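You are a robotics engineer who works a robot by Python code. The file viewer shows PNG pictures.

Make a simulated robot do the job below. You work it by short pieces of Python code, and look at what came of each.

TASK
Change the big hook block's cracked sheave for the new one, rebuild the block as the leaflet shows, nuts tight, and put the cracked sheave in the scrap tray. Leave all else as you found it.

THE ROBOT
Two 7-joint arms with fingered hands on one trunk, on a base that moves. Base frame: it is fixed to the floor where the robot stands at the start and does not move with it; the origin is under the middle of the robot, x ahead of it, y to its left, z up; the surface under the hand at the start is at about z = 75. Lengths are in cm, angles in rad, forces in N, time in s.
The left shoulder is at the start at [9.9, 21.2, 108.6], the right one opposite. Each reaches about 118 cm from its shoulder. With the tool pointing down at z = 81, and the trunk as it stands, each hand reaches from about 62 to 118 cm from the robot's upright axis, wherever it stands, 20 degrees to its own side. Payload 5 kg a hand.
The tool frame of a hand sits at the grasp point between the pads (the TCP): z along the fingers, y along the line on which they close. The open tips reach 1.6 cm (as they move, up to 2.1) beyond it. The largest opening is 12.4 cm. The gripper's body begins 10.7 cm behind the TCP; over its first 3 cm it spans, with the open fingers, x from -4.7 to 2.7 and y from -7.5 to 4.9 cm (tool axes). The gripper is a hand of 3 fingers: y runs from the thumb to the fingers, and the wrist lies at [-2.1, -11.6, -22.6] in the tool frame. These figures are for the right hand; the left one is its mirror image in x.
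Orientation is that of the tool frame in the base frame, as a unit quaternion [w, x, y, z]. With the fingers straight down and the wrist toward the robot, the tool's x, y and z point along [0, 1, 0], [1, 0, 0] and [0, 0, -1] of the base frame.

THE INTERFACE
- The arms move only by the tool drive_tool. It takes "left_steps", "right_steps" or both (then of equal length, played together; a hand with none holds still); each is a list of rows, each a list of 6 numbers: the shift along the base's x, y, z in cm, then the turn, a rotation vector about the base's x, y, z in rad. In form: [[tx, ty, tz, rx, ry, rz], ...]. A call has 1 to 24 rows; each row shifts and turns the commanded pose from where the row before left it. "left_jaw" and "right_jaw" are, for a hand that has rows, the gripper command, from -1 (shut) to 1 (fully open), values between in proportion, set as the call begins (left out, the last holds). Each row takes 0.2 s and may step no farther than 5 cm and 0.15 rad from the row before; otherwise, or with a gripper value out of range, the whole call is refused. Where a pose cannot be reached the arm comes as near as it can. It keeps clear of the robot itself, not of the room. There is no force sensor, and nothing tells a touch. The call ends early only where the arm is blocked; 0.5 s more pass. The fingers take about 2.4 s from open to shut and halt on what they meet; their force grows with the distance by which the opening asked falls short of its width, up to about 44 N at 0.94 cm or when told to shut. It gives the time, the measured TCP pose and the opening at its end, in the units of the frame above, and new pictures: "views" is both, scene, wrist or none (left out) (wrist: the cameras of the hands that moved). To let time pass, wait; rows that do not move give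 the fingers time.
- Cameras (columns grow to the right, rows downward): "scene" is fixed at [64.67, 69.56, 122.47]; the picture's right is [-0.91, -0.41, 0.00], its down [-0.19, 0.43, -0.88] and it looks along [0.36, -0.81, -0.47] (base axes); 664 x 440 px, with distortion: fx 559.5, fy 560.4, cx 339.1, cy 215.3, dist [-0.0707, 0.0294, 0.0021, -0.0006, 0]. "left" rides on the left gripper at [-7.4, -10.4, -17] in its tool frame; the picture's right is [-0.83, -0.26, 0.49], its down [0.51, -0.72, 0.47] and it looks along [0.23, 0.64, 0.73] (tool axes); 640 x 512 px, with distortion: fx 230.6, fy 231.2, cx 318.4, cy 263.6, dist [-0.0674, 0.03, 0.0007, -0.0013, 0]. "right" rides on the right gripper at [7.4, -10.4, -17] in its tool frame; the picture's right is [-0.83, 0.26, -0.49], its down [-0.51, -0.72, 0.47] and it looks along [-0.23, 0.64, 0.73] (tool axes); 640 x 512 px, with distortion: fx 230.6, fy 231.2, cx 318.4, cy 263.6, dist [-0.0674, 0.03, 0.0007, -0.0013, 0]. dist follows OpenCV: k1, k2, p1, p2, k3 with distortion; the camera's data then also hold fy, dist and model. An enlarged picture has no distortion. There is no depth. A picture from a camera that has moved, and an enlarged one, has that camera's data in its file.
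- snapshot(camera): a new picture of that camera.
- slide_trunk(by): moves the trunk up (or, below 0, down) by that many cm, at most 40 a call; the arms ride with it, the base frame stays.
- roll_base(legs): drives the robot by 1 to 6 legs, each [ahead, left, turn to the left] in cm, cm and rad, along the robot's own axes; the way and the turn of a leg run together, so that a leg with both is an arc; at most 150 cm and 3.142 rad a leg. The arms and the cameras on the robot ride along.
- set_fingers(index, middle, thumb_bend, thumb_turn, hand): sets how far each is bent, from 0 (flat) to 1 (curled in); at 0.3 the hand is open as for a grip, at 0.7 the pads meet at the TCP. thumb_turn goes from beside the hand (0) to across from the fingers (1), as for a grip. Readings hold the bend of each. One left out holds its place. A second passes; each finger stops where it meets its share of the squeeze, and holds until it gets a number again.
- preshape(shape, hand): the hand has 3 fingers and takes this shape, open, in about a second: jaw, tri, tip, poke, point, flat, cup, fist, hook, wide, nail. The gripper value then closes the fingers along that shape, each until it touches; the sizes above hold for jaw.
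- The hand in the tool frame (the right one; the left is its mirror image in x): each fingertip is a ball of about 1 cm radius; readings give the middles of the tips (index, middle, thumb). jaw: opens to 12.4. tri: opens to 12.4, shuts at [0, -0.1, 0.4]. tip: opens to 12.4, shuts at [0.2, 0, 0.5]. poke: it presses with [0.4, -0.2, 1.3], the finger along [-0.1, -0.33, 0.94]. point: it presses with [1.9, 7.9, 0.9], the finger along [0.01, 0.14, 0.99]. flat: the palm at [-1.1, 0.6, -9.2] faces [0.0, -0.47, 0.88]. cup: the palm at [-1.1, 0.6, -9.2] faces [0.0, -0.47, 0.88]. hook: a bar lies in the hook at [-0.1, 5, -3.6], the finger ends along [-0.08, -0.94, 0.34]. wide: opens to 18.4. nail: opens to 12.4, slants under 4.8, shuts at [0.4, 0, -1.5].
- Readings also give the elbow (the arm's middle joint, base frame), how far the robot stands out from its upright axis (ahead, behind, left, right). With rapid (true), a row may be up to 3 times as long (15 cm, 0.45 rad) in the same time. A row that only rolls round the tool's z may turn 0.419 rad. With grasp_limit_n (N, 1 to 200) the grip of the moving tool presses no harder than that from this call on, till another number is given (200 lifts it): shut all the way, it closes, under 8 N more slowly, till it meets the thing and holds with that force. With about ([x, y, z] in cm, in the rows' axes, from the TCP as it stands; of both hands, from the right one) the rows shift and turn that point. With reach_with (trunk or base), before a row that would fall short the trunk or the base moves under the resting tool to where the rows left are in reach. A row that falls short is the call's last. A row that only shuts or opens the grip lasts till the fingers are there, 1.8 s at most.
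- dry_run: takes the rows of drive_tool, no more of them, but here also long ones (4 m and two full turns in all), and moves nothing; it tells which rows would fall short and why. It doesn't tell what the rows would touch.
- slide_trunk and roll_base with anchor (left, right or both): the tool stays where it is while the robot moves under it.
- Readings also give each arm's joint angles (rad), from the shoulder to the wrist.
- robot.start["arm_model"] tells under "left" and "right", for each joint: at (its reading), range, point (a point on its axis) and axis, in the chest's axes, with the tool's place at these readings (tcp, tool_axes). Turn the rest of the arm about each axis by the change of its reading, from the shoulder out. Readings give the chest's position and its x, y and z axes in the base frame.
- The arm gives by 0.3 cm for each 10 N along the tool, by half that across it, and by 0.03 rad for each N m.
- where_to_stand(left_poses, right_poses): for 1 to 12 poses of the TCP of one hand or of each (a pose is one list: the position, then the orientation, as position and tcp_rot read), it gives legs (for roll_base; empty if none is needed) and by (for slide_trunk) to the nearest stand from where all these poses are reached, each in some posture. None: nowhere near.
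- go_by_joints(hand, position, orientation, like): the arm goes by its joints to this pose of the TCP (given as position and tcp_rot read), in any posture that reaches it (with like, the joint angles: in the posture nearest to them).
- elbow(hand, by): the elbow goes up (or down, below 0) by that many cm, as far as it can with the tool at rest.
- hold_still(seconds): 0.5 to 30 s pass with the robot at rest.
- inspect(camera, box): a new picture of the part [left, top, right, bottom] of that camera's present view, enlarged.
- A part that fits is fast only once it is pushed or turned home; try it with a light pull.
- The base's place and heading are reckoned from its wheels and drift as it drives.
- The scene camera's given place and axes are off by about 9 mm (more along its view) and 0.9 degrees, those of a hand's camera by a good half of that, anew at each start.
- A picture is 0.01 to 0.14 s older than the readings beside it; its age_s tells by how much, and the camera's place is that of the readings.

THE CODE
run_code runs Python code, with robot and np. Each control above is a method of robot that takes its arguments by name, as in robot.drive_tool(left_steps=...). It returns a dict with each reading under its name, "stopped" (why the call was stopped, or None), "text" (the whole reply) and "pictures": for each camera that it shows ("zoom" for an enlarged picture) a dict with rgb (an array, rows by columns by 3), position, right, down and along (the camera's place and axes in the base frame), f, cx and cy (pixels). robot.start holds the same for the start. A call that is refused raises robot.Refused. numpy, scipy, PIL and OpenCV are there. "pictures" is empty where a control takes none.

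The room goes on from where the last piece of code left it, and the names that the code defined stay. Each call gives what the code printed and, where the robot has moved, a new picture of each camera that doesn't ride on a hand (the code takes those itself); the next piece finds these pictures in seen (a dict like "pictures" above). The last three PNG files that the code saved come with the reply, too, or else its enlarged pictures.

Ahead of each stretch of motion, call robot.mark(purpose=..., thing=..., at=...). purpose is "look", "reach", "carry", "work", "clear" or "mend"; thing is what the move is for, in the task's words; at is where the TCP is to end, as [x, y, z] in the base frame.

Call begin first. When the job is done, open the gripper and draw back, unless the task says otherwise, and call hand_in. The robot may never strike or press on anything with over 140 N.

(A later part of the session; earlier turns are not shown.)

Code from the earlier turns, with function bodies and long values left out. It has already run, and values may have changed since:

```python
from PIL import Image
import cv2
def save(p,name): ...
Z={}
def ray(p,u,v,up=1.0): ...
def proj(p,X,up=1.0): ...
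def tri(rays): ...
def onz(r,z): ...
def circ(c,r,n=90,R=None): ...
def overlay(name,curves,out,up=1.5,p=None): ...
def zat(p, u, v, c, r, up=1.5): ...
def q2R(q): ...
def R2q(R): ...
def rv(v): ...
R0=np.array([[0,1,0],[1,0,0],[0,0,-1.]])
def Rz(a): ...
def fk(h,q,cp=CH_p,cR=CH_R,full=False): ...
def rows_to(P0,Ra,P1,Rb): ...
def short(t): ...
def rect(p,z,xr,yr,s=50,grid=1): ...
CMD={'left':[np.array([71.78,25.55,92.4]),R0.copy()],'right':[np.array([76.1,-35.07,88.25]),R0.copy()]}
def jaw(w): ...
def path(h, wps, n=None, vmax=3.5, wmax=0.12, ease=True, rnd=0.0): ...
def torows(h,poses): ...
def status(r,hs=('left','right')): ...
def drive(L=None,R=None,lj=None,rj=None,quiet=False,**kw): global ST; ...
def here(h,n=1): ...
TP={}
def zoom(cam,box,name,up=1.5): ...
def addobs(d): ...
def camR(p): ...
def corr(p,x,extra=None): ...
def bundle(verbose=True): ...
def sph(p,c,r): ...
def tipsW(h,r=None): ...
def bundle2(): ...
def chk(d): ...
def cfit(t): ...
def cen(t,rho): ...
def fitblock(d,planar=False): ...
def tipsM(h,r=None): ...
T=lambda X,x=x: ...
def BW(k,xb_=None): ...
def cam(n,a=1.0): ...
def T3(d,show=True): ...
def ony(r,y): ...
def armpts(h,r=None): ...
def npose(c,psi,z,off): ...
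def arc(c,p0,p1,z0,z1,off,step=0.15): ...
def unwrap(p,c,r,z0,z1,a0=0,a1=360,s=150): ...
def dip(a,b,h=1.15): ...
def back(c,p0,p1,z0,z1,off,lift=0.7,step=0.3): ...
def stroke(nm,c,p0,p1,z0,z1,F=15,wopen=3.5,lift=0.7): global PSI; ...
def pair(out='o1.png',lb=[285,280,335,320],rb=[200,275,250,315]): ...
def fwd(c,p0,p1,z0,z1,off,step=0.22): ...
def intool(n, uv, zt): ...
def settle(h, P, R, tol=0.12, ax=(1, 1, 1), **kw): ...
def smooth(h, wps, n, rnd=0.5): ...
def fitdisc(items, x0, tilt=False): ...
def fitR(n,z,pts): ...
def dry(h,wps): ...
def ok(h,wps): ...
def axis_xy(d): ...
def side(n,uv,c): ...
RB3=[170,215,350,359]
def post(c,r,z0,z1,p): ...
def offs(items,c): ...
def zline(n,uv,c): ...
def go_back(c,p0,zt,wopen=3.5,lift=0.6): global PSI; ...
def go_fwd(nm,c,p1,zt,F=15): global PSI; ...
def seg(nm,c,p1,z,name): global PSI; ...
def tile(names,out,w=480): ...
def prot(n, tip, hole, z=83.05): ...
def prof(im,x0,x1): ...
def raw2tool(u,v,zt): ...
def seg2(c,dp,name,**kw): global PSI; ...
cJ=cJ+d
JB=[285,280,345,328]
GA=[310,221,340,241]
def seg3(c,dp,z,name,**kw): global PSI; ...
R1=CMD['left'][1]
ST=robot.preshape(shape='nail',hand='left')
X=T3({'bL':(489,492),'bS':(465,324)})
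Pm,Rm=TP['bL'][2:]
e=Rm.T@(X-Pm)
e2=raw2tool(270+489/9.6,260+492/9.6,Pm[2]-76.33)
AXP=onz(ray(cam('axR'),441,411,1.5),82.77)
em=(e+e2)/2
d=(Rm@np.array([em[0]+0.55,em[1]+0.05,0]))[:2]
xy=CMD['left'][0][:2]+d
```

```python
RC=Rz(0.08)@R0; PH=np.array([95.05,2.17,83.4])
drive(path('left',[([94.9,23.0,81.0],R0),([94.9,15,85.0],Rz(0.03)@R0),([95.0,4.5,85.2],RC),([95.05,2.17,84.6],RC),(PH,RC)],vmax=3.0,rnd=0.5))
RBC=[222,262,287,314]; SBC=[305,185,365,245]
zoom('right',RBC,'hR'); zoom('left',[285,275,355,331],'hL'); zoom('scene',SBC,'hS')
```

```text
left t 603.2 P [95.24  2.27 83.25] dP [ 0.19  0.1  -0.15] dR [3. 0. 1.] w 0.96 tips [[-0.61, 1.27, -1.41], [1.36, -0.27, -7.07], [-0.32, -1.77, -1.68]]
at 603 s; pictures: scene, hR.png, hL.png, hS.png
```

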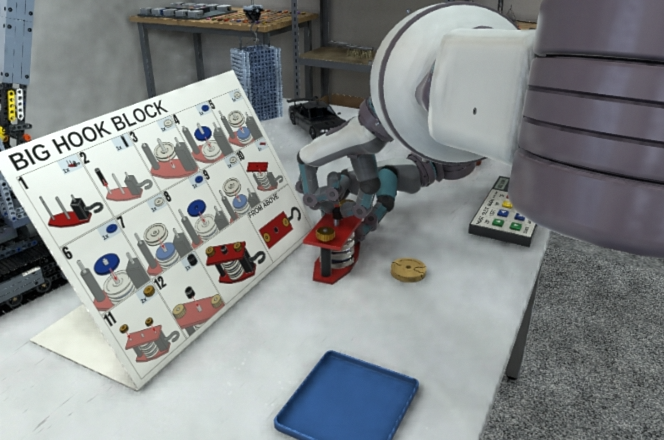

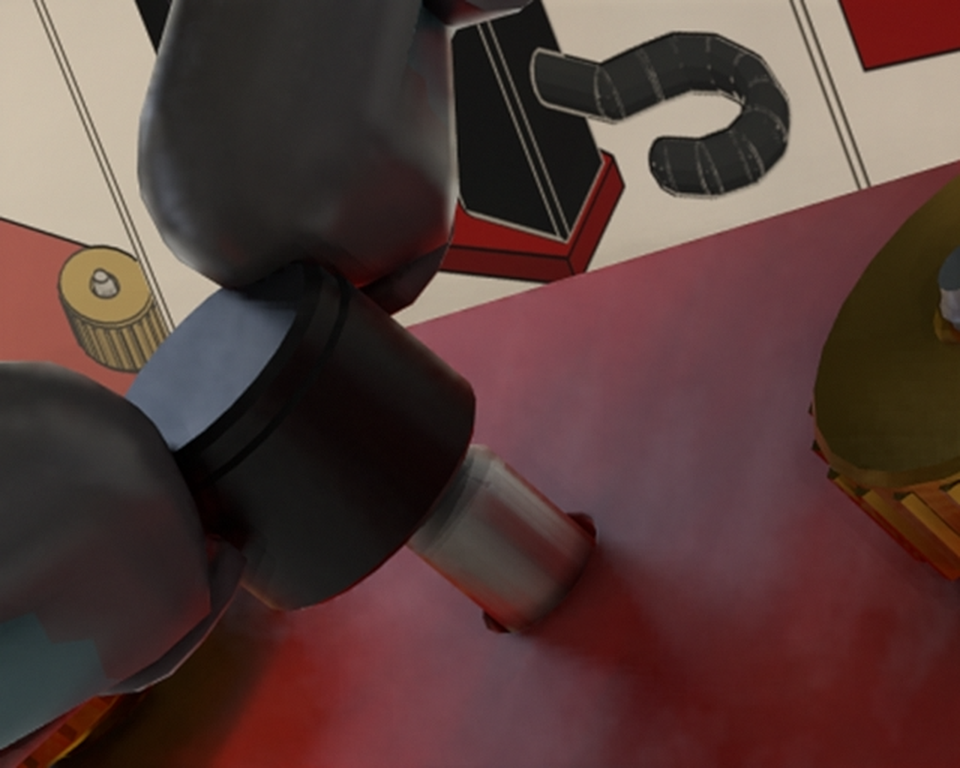

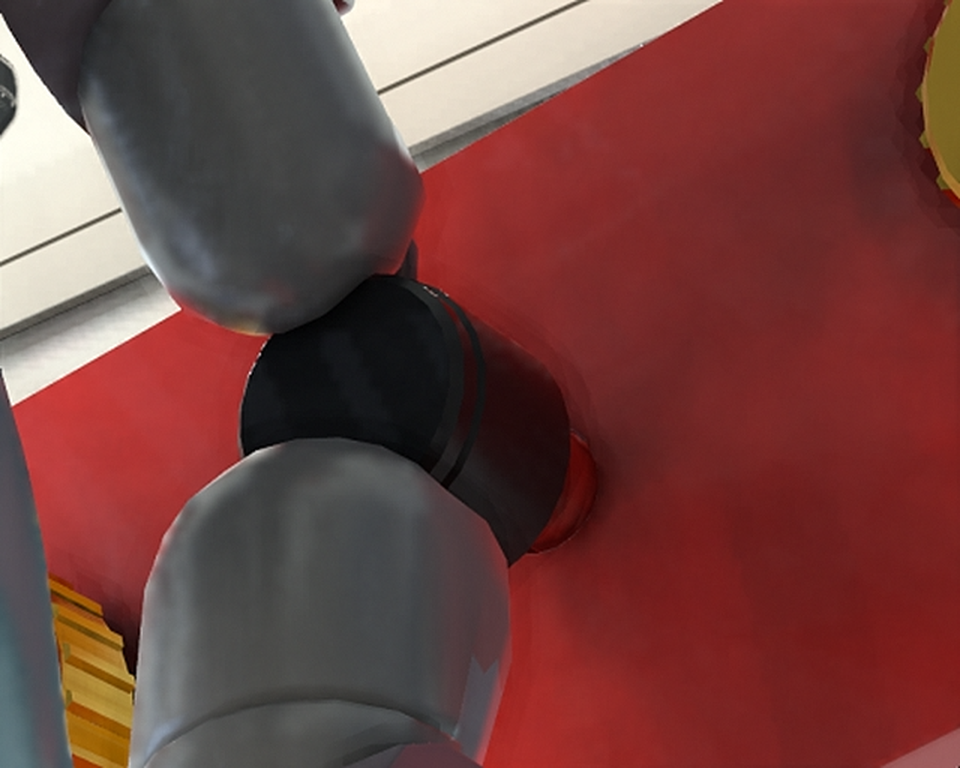

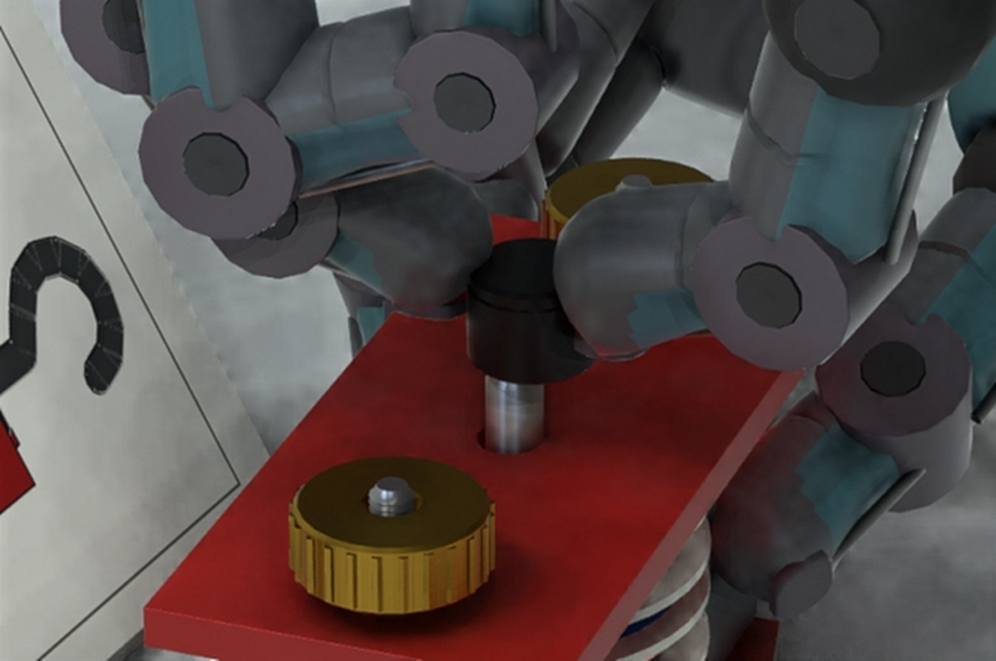

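```python
c=[95.35,1.6]
def mid(n,a,b): 
    p=side(n,a,c); q=side(n,b,c); return (p[0]+q[0])/2,(p[1]+q[1])/2,abs(p[1]-q[1])/2
capR=mid('hR',(468,385),(272,606)); axR=mid('hR',(489,452),(408,547)); axS=mid('hS',(485,400),(544,400)); capSl=side('hS',(468,350),c)
print(capR,axR,axS,capSl)
d=np.linalg.solve(np.array([capR[0],axS[0]]),np.array([capR[1]-axR[1],capSl[1]-capR[2]-axS[1]])); print(d)
assert np.abs(d).max()<0.45
xy=PH[:2]-d
drive([(np.array([*(PH[:2]-d/2),83.35]),RC),(np.array([*xy,83.25]),RC)])
zoom('right',RBC,'hR'); zoom('scene',SBC,'hS')
```

```text
(array([-0.88,  0.47]), np.float64(0.18056650834662208), np.float64(0.892702357559874)) (array([-0.88,  0.48]), np.float64(-0.09984657358474475), np.float64(0.38467729275264456)) (array([0.91, 0.42]), np.float64(0.07401650636338619), np.float64(0.40638410575401585)) (array([0.91, 0.43]), np.float64(0.7079254782767985))
[-0.3   0.03]
left t 604.0 P [95.52  2.27 82.98] dP [ 0.17  0.13 -0.27] dR [3. 3. 1.] w 0.96 tips [[-0.61, 1.27, -1.41], [1.36, -0.27, -7.07], [-0.32, -1.77, -1.68]]
at 604 s; pictures: scene, hR.png, hS.png
```

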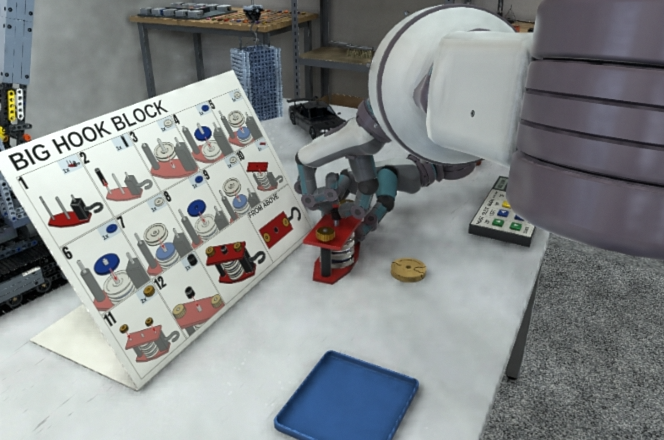

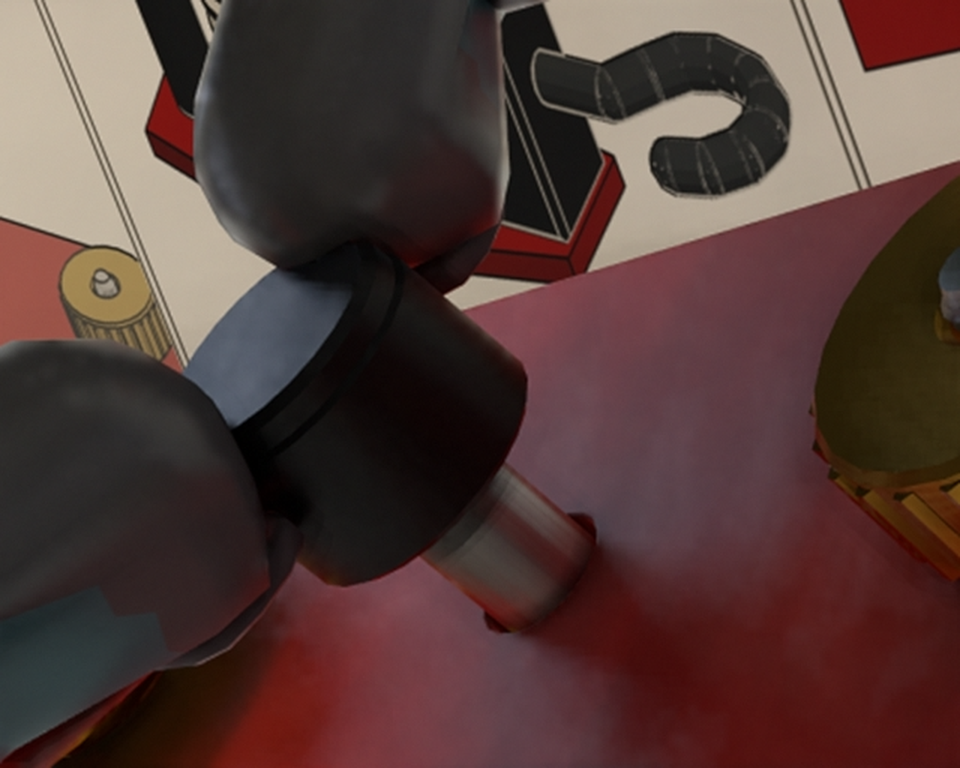

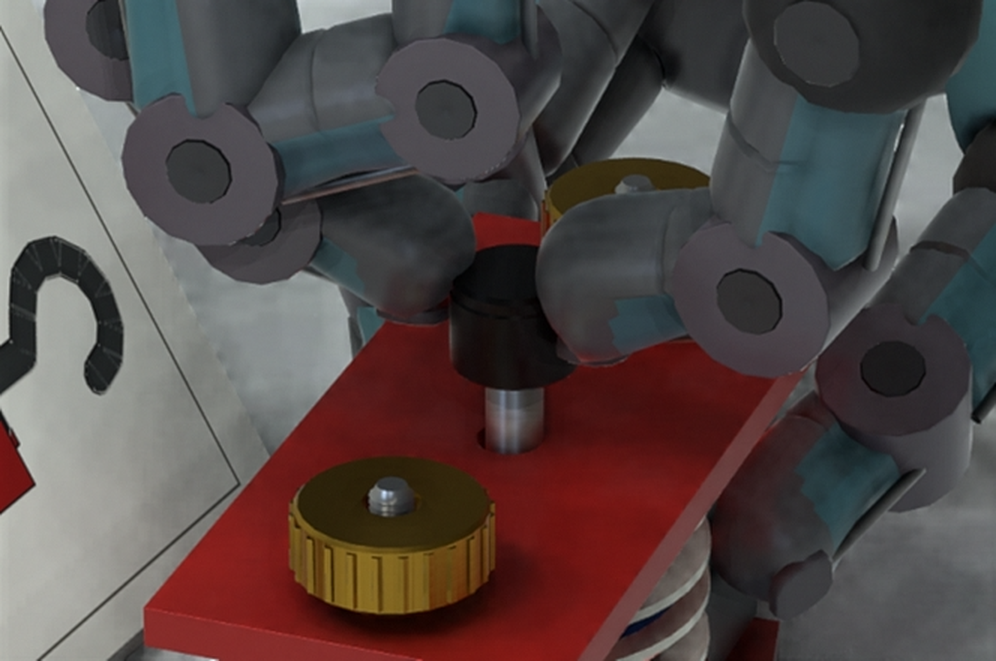

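```python
xy=xy+np.array([-0.015,0.015])
robot.mark(purpose='work',thing='cap',at=[*xy,81.7])
drive([(np.array([*xy,z]),RC) for z in (83.05,82.8,82.55,82.3)],lj=0,grasp_limit_n=18)
zoom('right',RBC,'hR'); zoom('scene',SBC,'hS')
```

```text
left t 605.2 P [95.44  2.3  82.2 ] dP [ 0.11  0.15 -0.1 ] dR [3. 0. 1.] w 0.84 tips [[-0.61, 1.27, -1.41], [1.36, -0.27, -7.07], [-0.29, -1.76, -1.54]]
at 605 s; pictures: scene, hR.png, hS.png
```

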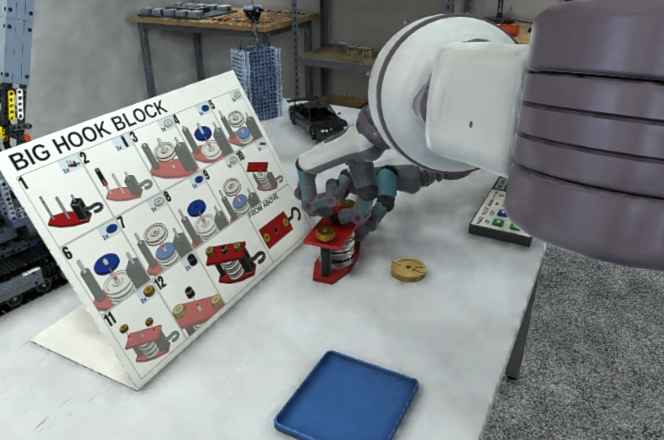

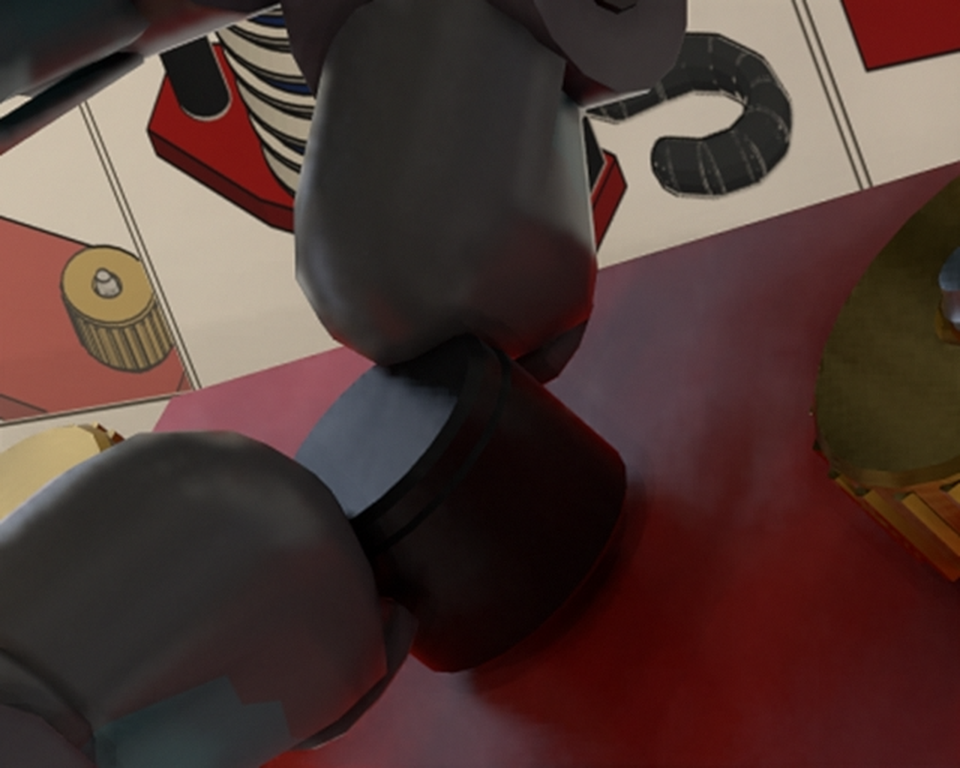

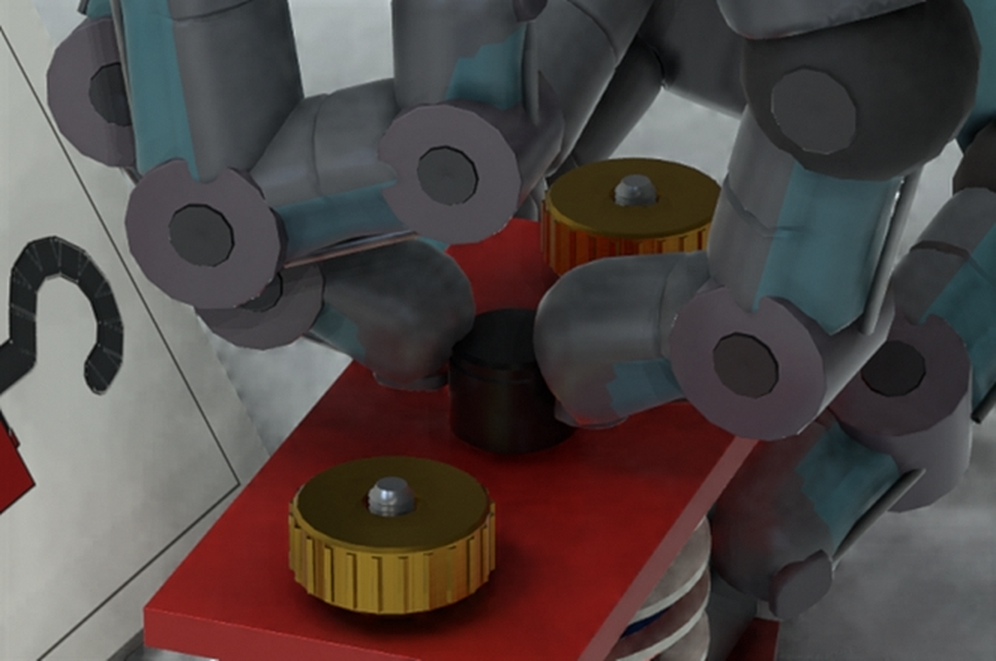

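```python
drive([(np.array([*xy,z]),RC) for z in (82.1,81.9,81.7,81.5,81.5)])
zoom('right',RBC,'hR'); zoom('scene',SBC,'hS'); zoom('left',[285,275,355,331],'hL')
```

```text
left t 606.2 P [95.52  2.19 81.93] dP [0.19 0.04 0.43] dR [-4.  1.  1.] w 0.87 tips [[-0.61, 1.27, -1.41], [1.36, -0.27, -7.07], [-0.29, -1.76, -1.54]]
at 606 s; pictures: scene, hR.png, hS.png, hL.png
```

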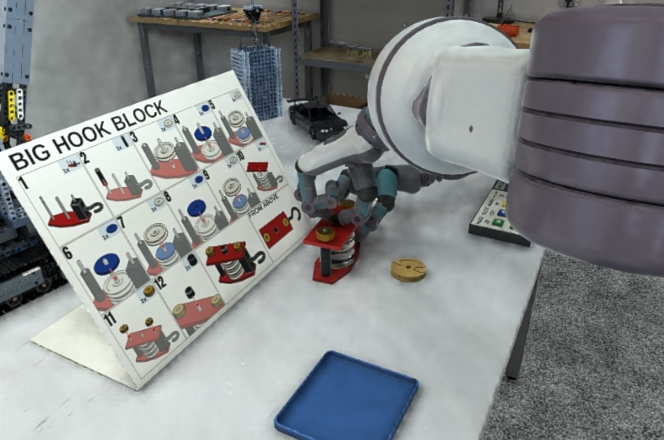

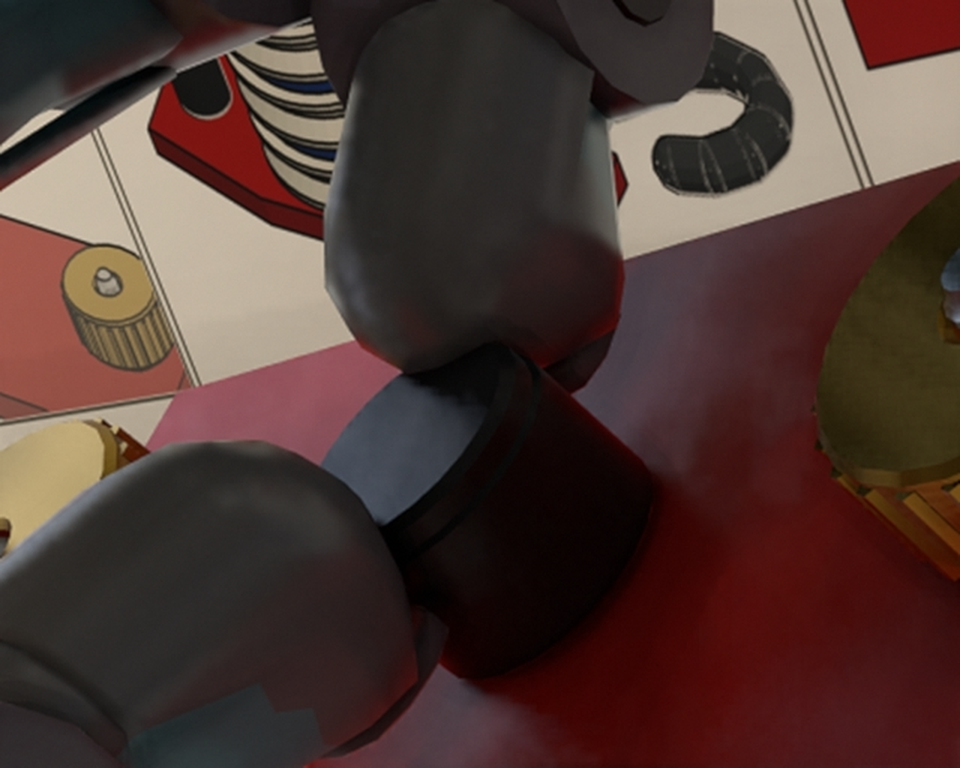

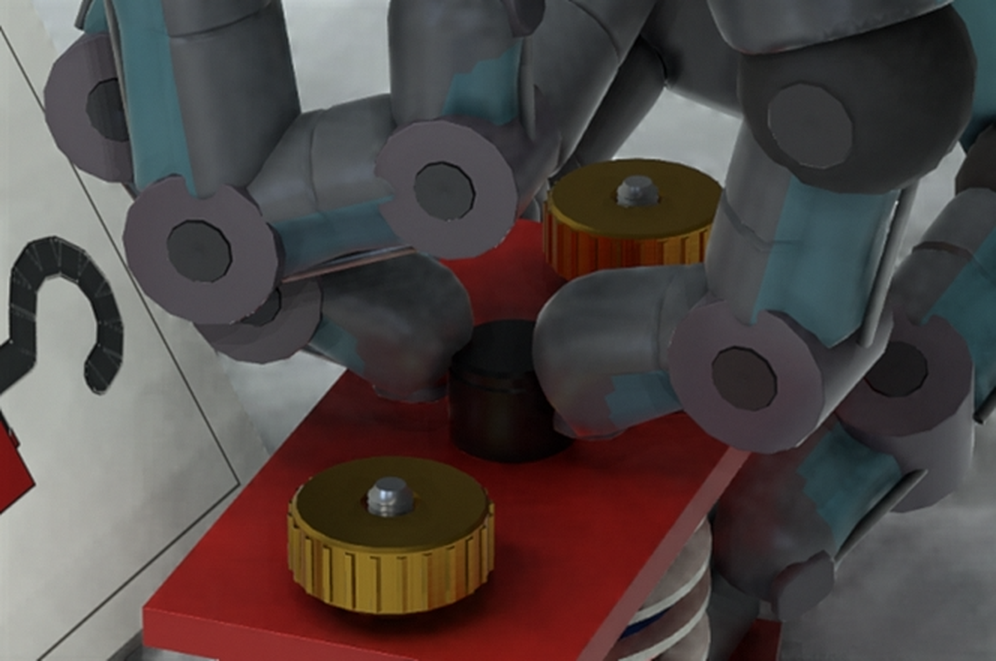

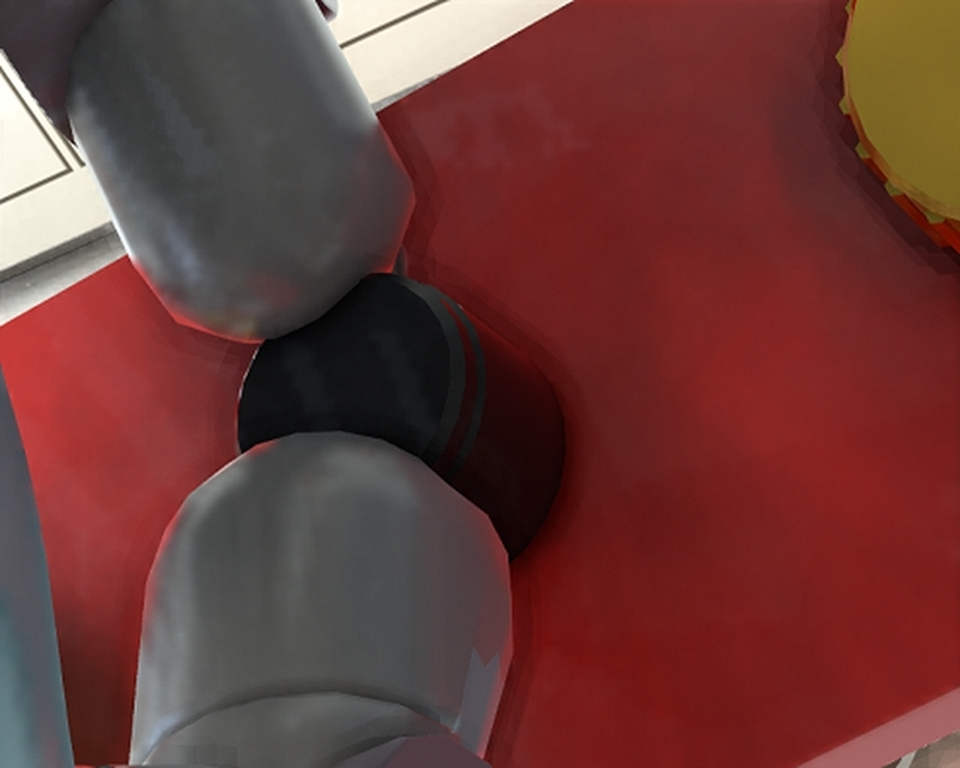

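```python
Image.fromarray(Z['b2']['rgb']).resize((996,661),Image.LANCZOS).save('o1.png')
Image.fromarray(Z['h2']['rgb'][320:460,350:525]).resize((1050,840),Image.LANCZOS).save('o2.png')
Image.fromarray(Z['f2']['rgb'][150:300,150:300]).resize((900,900),Image.LANCZOS).save('o3.png')
```

```text
at 606 s; pictures: o1.png, o2.png, o3.png
```

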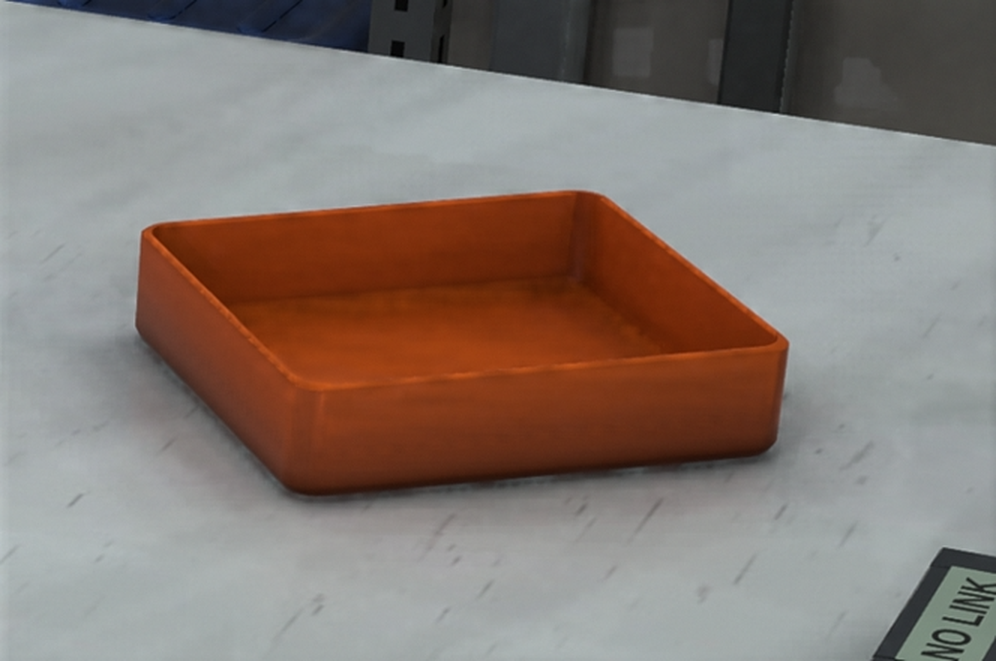

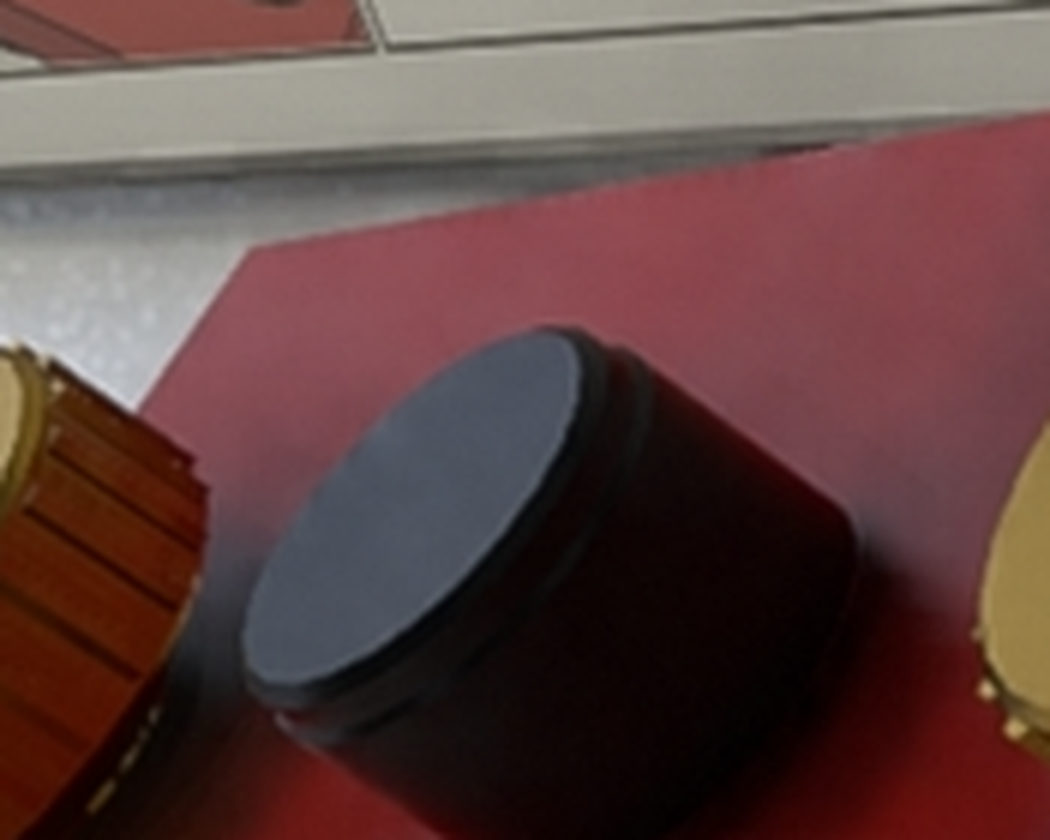

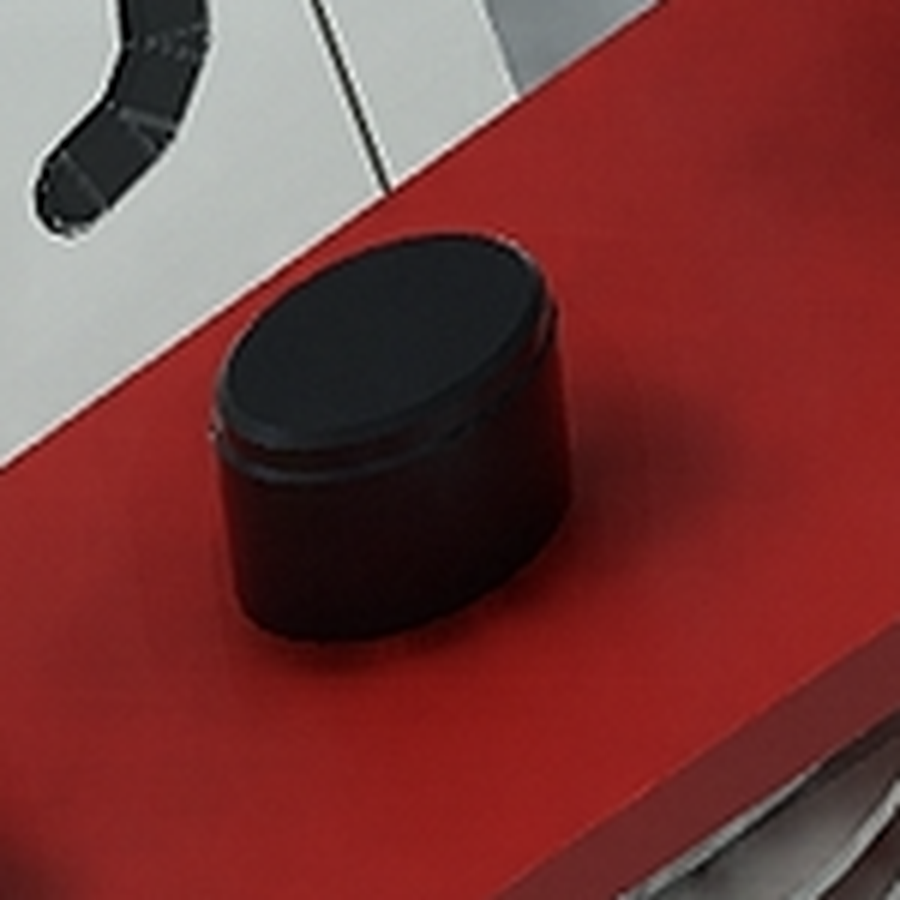

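```python
print(CMD); print(RBC,SBC)
print(ST['text'] if 'text' in ST else ST.keys())
zoom('right',RBC,'iR'); zoom('scene',SBC,'iS')
```

```text
{'left': [array([95.33,  2.15, 81.5 ]), array([[-0.08,  1.  ,  0.  ],
       [ 1.  ,  0.08,  0.  ],
       [ 0.  ,  0.  , -1.  ]])], 'right': [array([95.86, -3.91, 78.15]), array([[-0.01,  1.  , -0.01],
       [ 0.43,  0.01,  0.9 ],
       [ 0.9 , -0.  , -0.43]])]}
[222, 262, 287, 314] [305, 185, 365, 245]
t: 606.2
left_position: [95.52, 2.19, 81.93]
left_tcp_rot: [0.001, 0.678, 0.735, -0.002]
left_grip_width: 0.87
left_shape: nail
left_bend: [0.74, 1.0, 0.5, 1.0]
left_fingertips: [[-0.61, 1.27, -1.41], [1.36, -0.27, -7.07], [-0.29, -1.76, -1.54]]
left_joint angles: [2.302, 0.487, -1.831, 1.616, 1.012, -1.171, 1.391]
left_elbow: [61.21, 40.45, 113.33]
right_position: [95.78, -3.73, 78.25]
right_tcp_rot: [-0.38, 0.596, 0.601, 0.372]
right_grip_width: 2.19
right_shape: jaw
right_bend: [0.64, 0.63, 0.61, 1.0]
right_fingertips: [[0.92, 1.93, 0.42], [-1.59, 2.05, 0.51], [0.04, -2.38, 0.41]]
right_joint angles: [-1.143, 2.36, 1.36, 1.543, 2.871, -0.084, -0.173]
right_elbow: [53.06, -52.55, 101.58]
left joints allow a turn about the tool's z of: [2.967, -2.269]
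trunk travel left (down, up): [-28.5, 27.8]
robot x, y, heading: [7.44, -0.12, 0.0]
stands out: [94.9, 29.6, 49.2, 61.2]
chest position: [16.03, 0.07, 110.8]
chest axes: [[0.8127, 0.0, -0.5827], [0.0, 1.0, 0.0], [0.5827, 0.0, 0.8127]]
at 606 s; pictures: iR.png, iS.png
```

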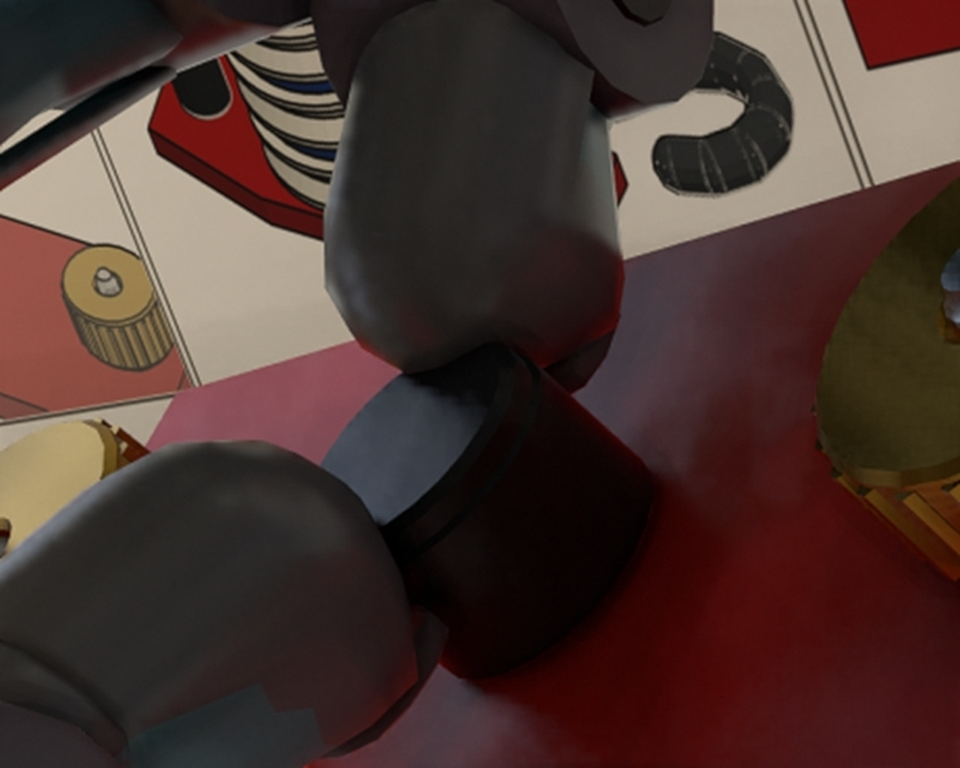

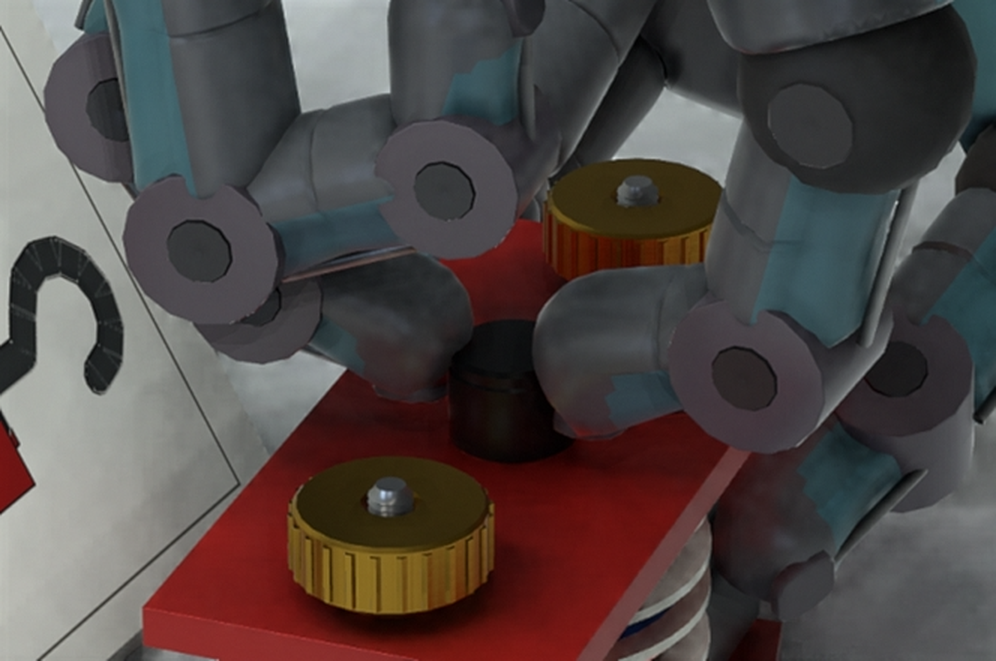

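```python
for n in ('h2','f2','d1'):
    p=Z[n]; print(n,p['cam'],p['rgb'].shape,p['position'],p['f'])
    im=Image.fromarray(p['rgb']); im=im.resize((int(im.width*1.5),int(im.height*1.5)),Image.LANCZOS); im.save('o_'+n+'.png')
print(list(Z.keys()))
```

```text
h2 right (512, 640, 3) [ 86.14 -26.58  95.58] 1144.5
f2 left (512, 640, 3) [ 61.49  18.27 109.51] 1069.1
d1 scene (441, 664, 3) [ 64.67  69.56 122.47] 5607.9
['a1', 'a2', 'a3', 'a4', 'a5', 'a6', 'b1', 'b2', 'b3', 'c1', 'c2', 'c3', 's1', 'd1', 'd2', 'd3', 'e1', 'f1', 'f2', 'g1', 'g2', 'g3', 'h1', 'h2', 'h3', 'g4', 'capL', 'g5', 'g6', 'nA0', 'nutAL', 'nutBL', 'plateL', 'stackL0', 'stackL', 'spL0', 'cL', 'cR', 'nL', 'aL', 'aR', 'PLsp', 'bL', 'bR', 'bS', 'nS', 'crkHeld', 'axR', 'axS', 'hR', 'hS', 'hL', 'o1', 'pS', 'zR', 'zS', 'topR', 'h0', 'k0', 'k1', 'k2', 'gS', 'k3', 't0', 't1', 'k4', 't2', 't3', 't4', 'hS0', 't5', 't6', 'u0', 't7', 'u1', 'v0', 't8', 'v1', 'zL', 'v2', 'u2', 'u3', 'u4', 'zB', 'zA', 'tmp', 'A_before', 'iR', 'iS']
at 606 s; pictures: o_h2.png, o_f2.png, o_d1.png
```

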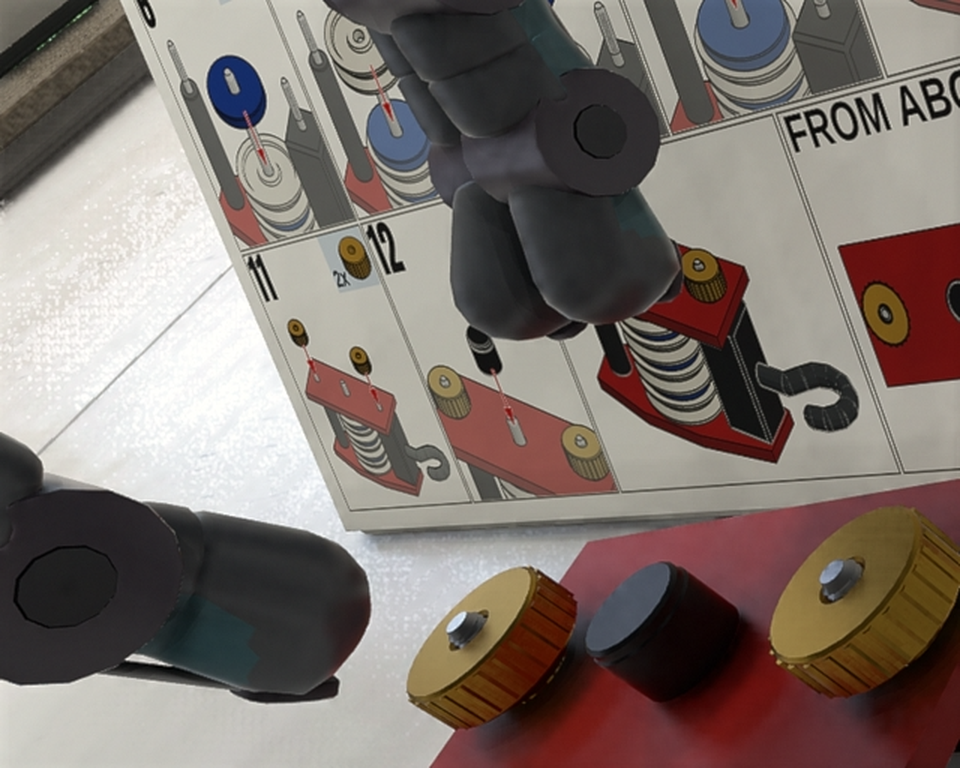

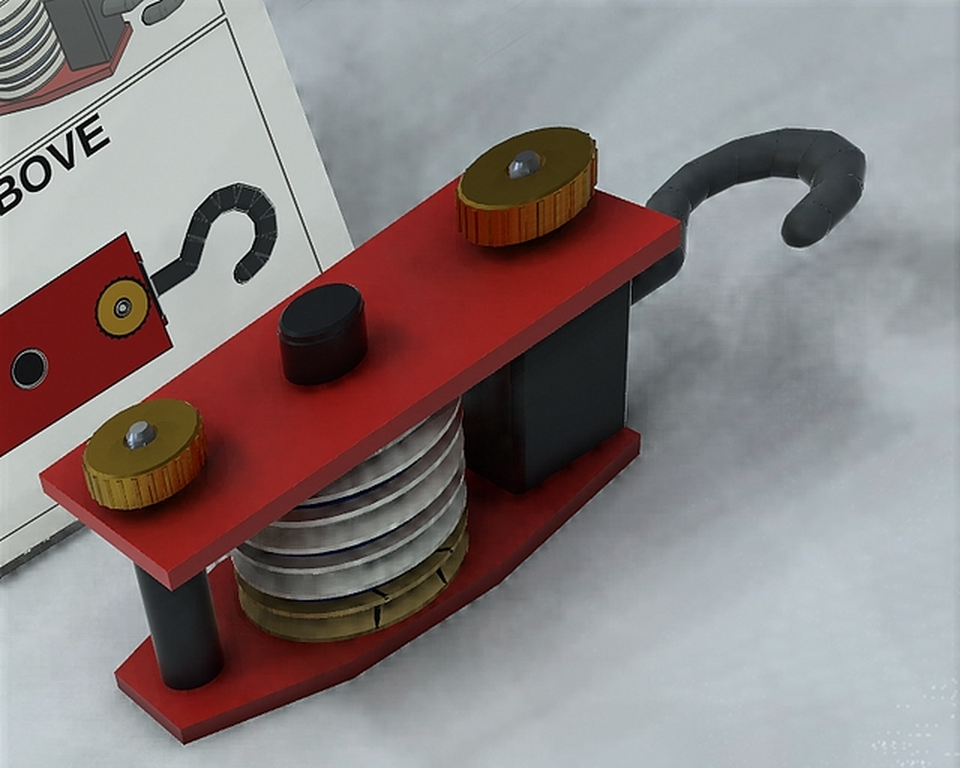

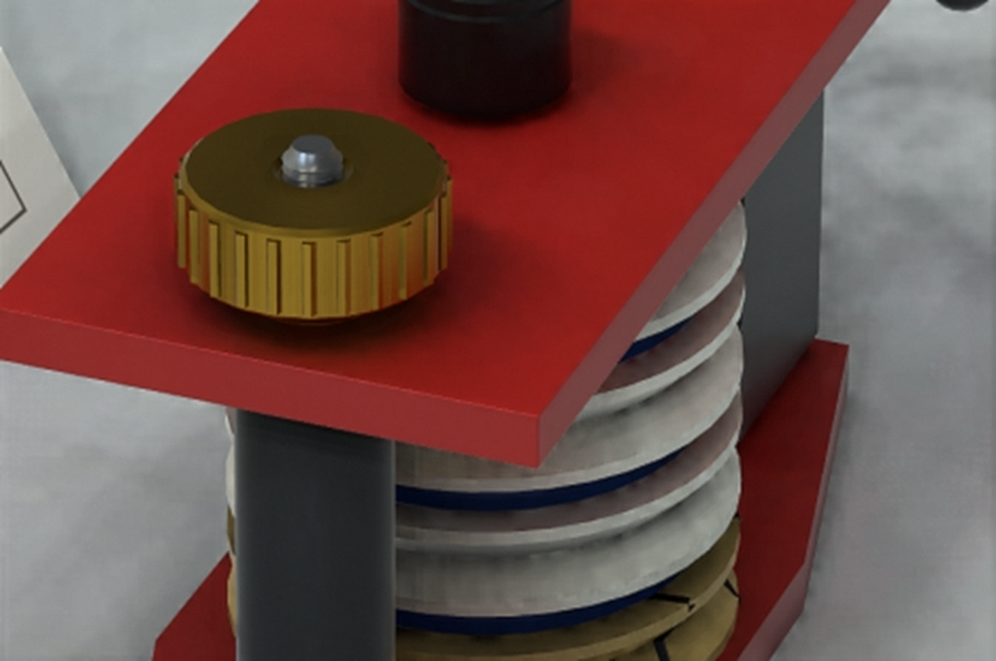

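```python
for n in ('a1','a2','a3','a4','a5','a6','b1','b2','b3','s1','d1','d2','d3','e1','gS','g1','g2','g3','g4','iS'):
    p=Z[n]; print(n,p['cam'],round(p['f']),np.round(proj(p,np.array([[95.3,2.2,83.]]),1.5)))
zoom('scene',[318,200,356,226],'iS2')
```

```text
Traceback (most recent call last):
  File "code180", line 2, in <module>
    p=Z[n]; print(n,p['cam'],round(p['f']),np.round(proj(p,np.array([[95.3,2.2,83.]]),1.5)))
                    ~^^^^^^^
KeyError: 'cam'
at 606 s; pictures: none, as the robot has not moved
```

```python
for n in ('a1','a2','a3','a4','a5','a6','b1','b2','b3','s1','d1','d2','d3','e1','gS','g1','g2','g3','g4','iS'):
    p=Z[n]; print(n,np.round(p['position']),round(p['f']),p['rgb'].shape,np.round(proj(p,np.array([[95.3,2.2,83.]]),1.5)))
zoom('scene',[305,192,371,236],'iS2')
```

```text
a1 [ 65.  70. 122.] 2192 (441, 664, 3) [[1975.  529.]]
a2 [ 65.  70. 122.] 2202 (441, 664, 3) [[1316.  795.]]
a3 [ 65.  70. 122.] 2206 (441, 664, 3) [[1738.  108.]]
a4 [ 65.  70. 122.] 2228 (441, 664, 3) [[1081.  408.]]
a5 [ 65.  70. 122.] 2197 (441, 664, 3) [[1494. -308.]]
a6 [ 65.  70. 122.] 2233 (441, 664, 3) [[991. 167.]]
b1 [ 65.  70. 122.] 1668 (441, 664, 3) [[ 325. -376.]]
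b2 [ 65.  70. 122.] 3332 (441, 664, 3) [[-519.  926.]]
b3 [ 65.  70. 122.] 2902 (441, 664, 3) [[474.  99.]]
s1 [ 65.  70. 122.] 2241 (441, 664, 3) [[450. 227.]]
d1 [ 65.  70. 122.] 5608 (441, 664, 3) [[407.  41.]]
d2 [ 65.  70. 122.] 5608 (441, 664, 3) [[ 407. -335.]]
d3 [ 58. -28. 105.] 1862 (512, 640, 3) [[ 196. -229.]]
e1 [ 58. -28. 105.] 1203 (512, 640, 3) [[-1417. -1330.]]
gS [ 65.  70. 122.] 8420 (441, 664, 3) [[204. 617.]]
g1 [ 65.  70. 122.] 4115 (441, 664, 3) [[410. 250.]]
g2 [74.  4. 93.] 965 (512, 640, 3) [[ 515. -808.]]
g3 [ 65.  70. 122.] 3358 (441, 664, 3) [[  63. -470.]]
g4 [ 86. -16.  92.] 1422 (512, 640, 3) [[720. 278.]]
iS [ 65.  70. 122.] 4115 (441, 664, 3) [[520. 361.]]
at 606 s; pictures: iS2.png
```

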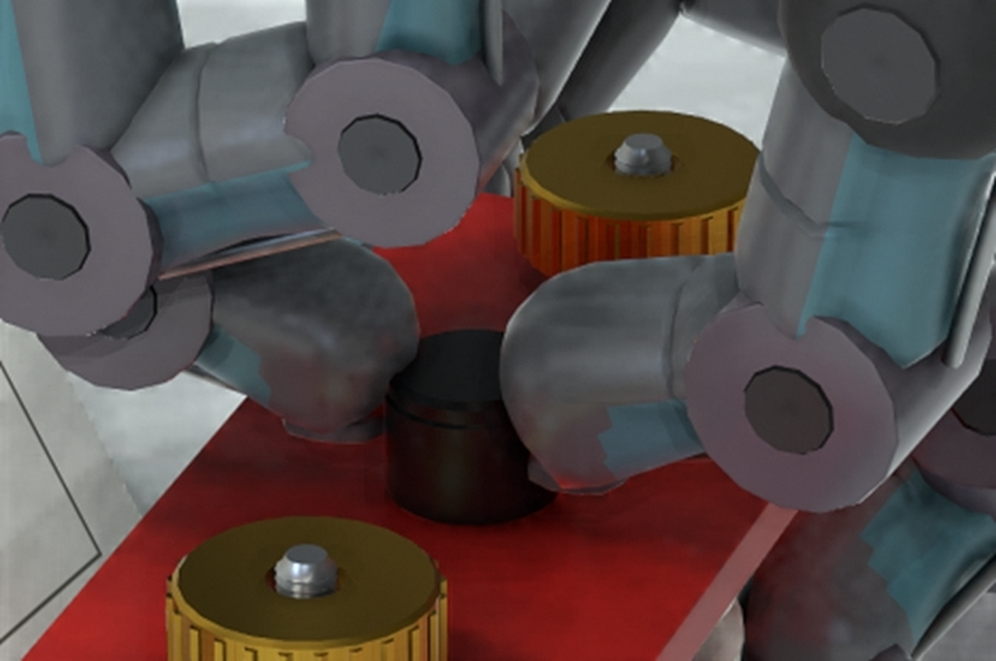

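```python
def crop(n,box,s=4,g=0.55):
    a=Z[n]['rgb'][box[1]:box[3],box[0]:box[2]].astype(float)/255
    a=(a**g*255).astype(np.uint8)
    return cv2.resize(a,None,fx=s,fy=s,interpolation=cv2.INTER_CUBIC)
# align on stud A tip
A=crop('d1',[160,0,400,130]); B=crop('iS2',[157,273,397,403])
Image.fromarray(np.vstack([A,B])).save('cmp.png')
for n in ('g1','b3'):
    im=Image.fromarray(Z[n]['rgb']); im=im.resize((int(im.width*1.5),int(im.height*1.5)),Image.LANCZOS); im.save('o_'+n+'.png')
```

```text
at 606 s; pictures: cmp.png, o_g1.png, o_b3.png
```

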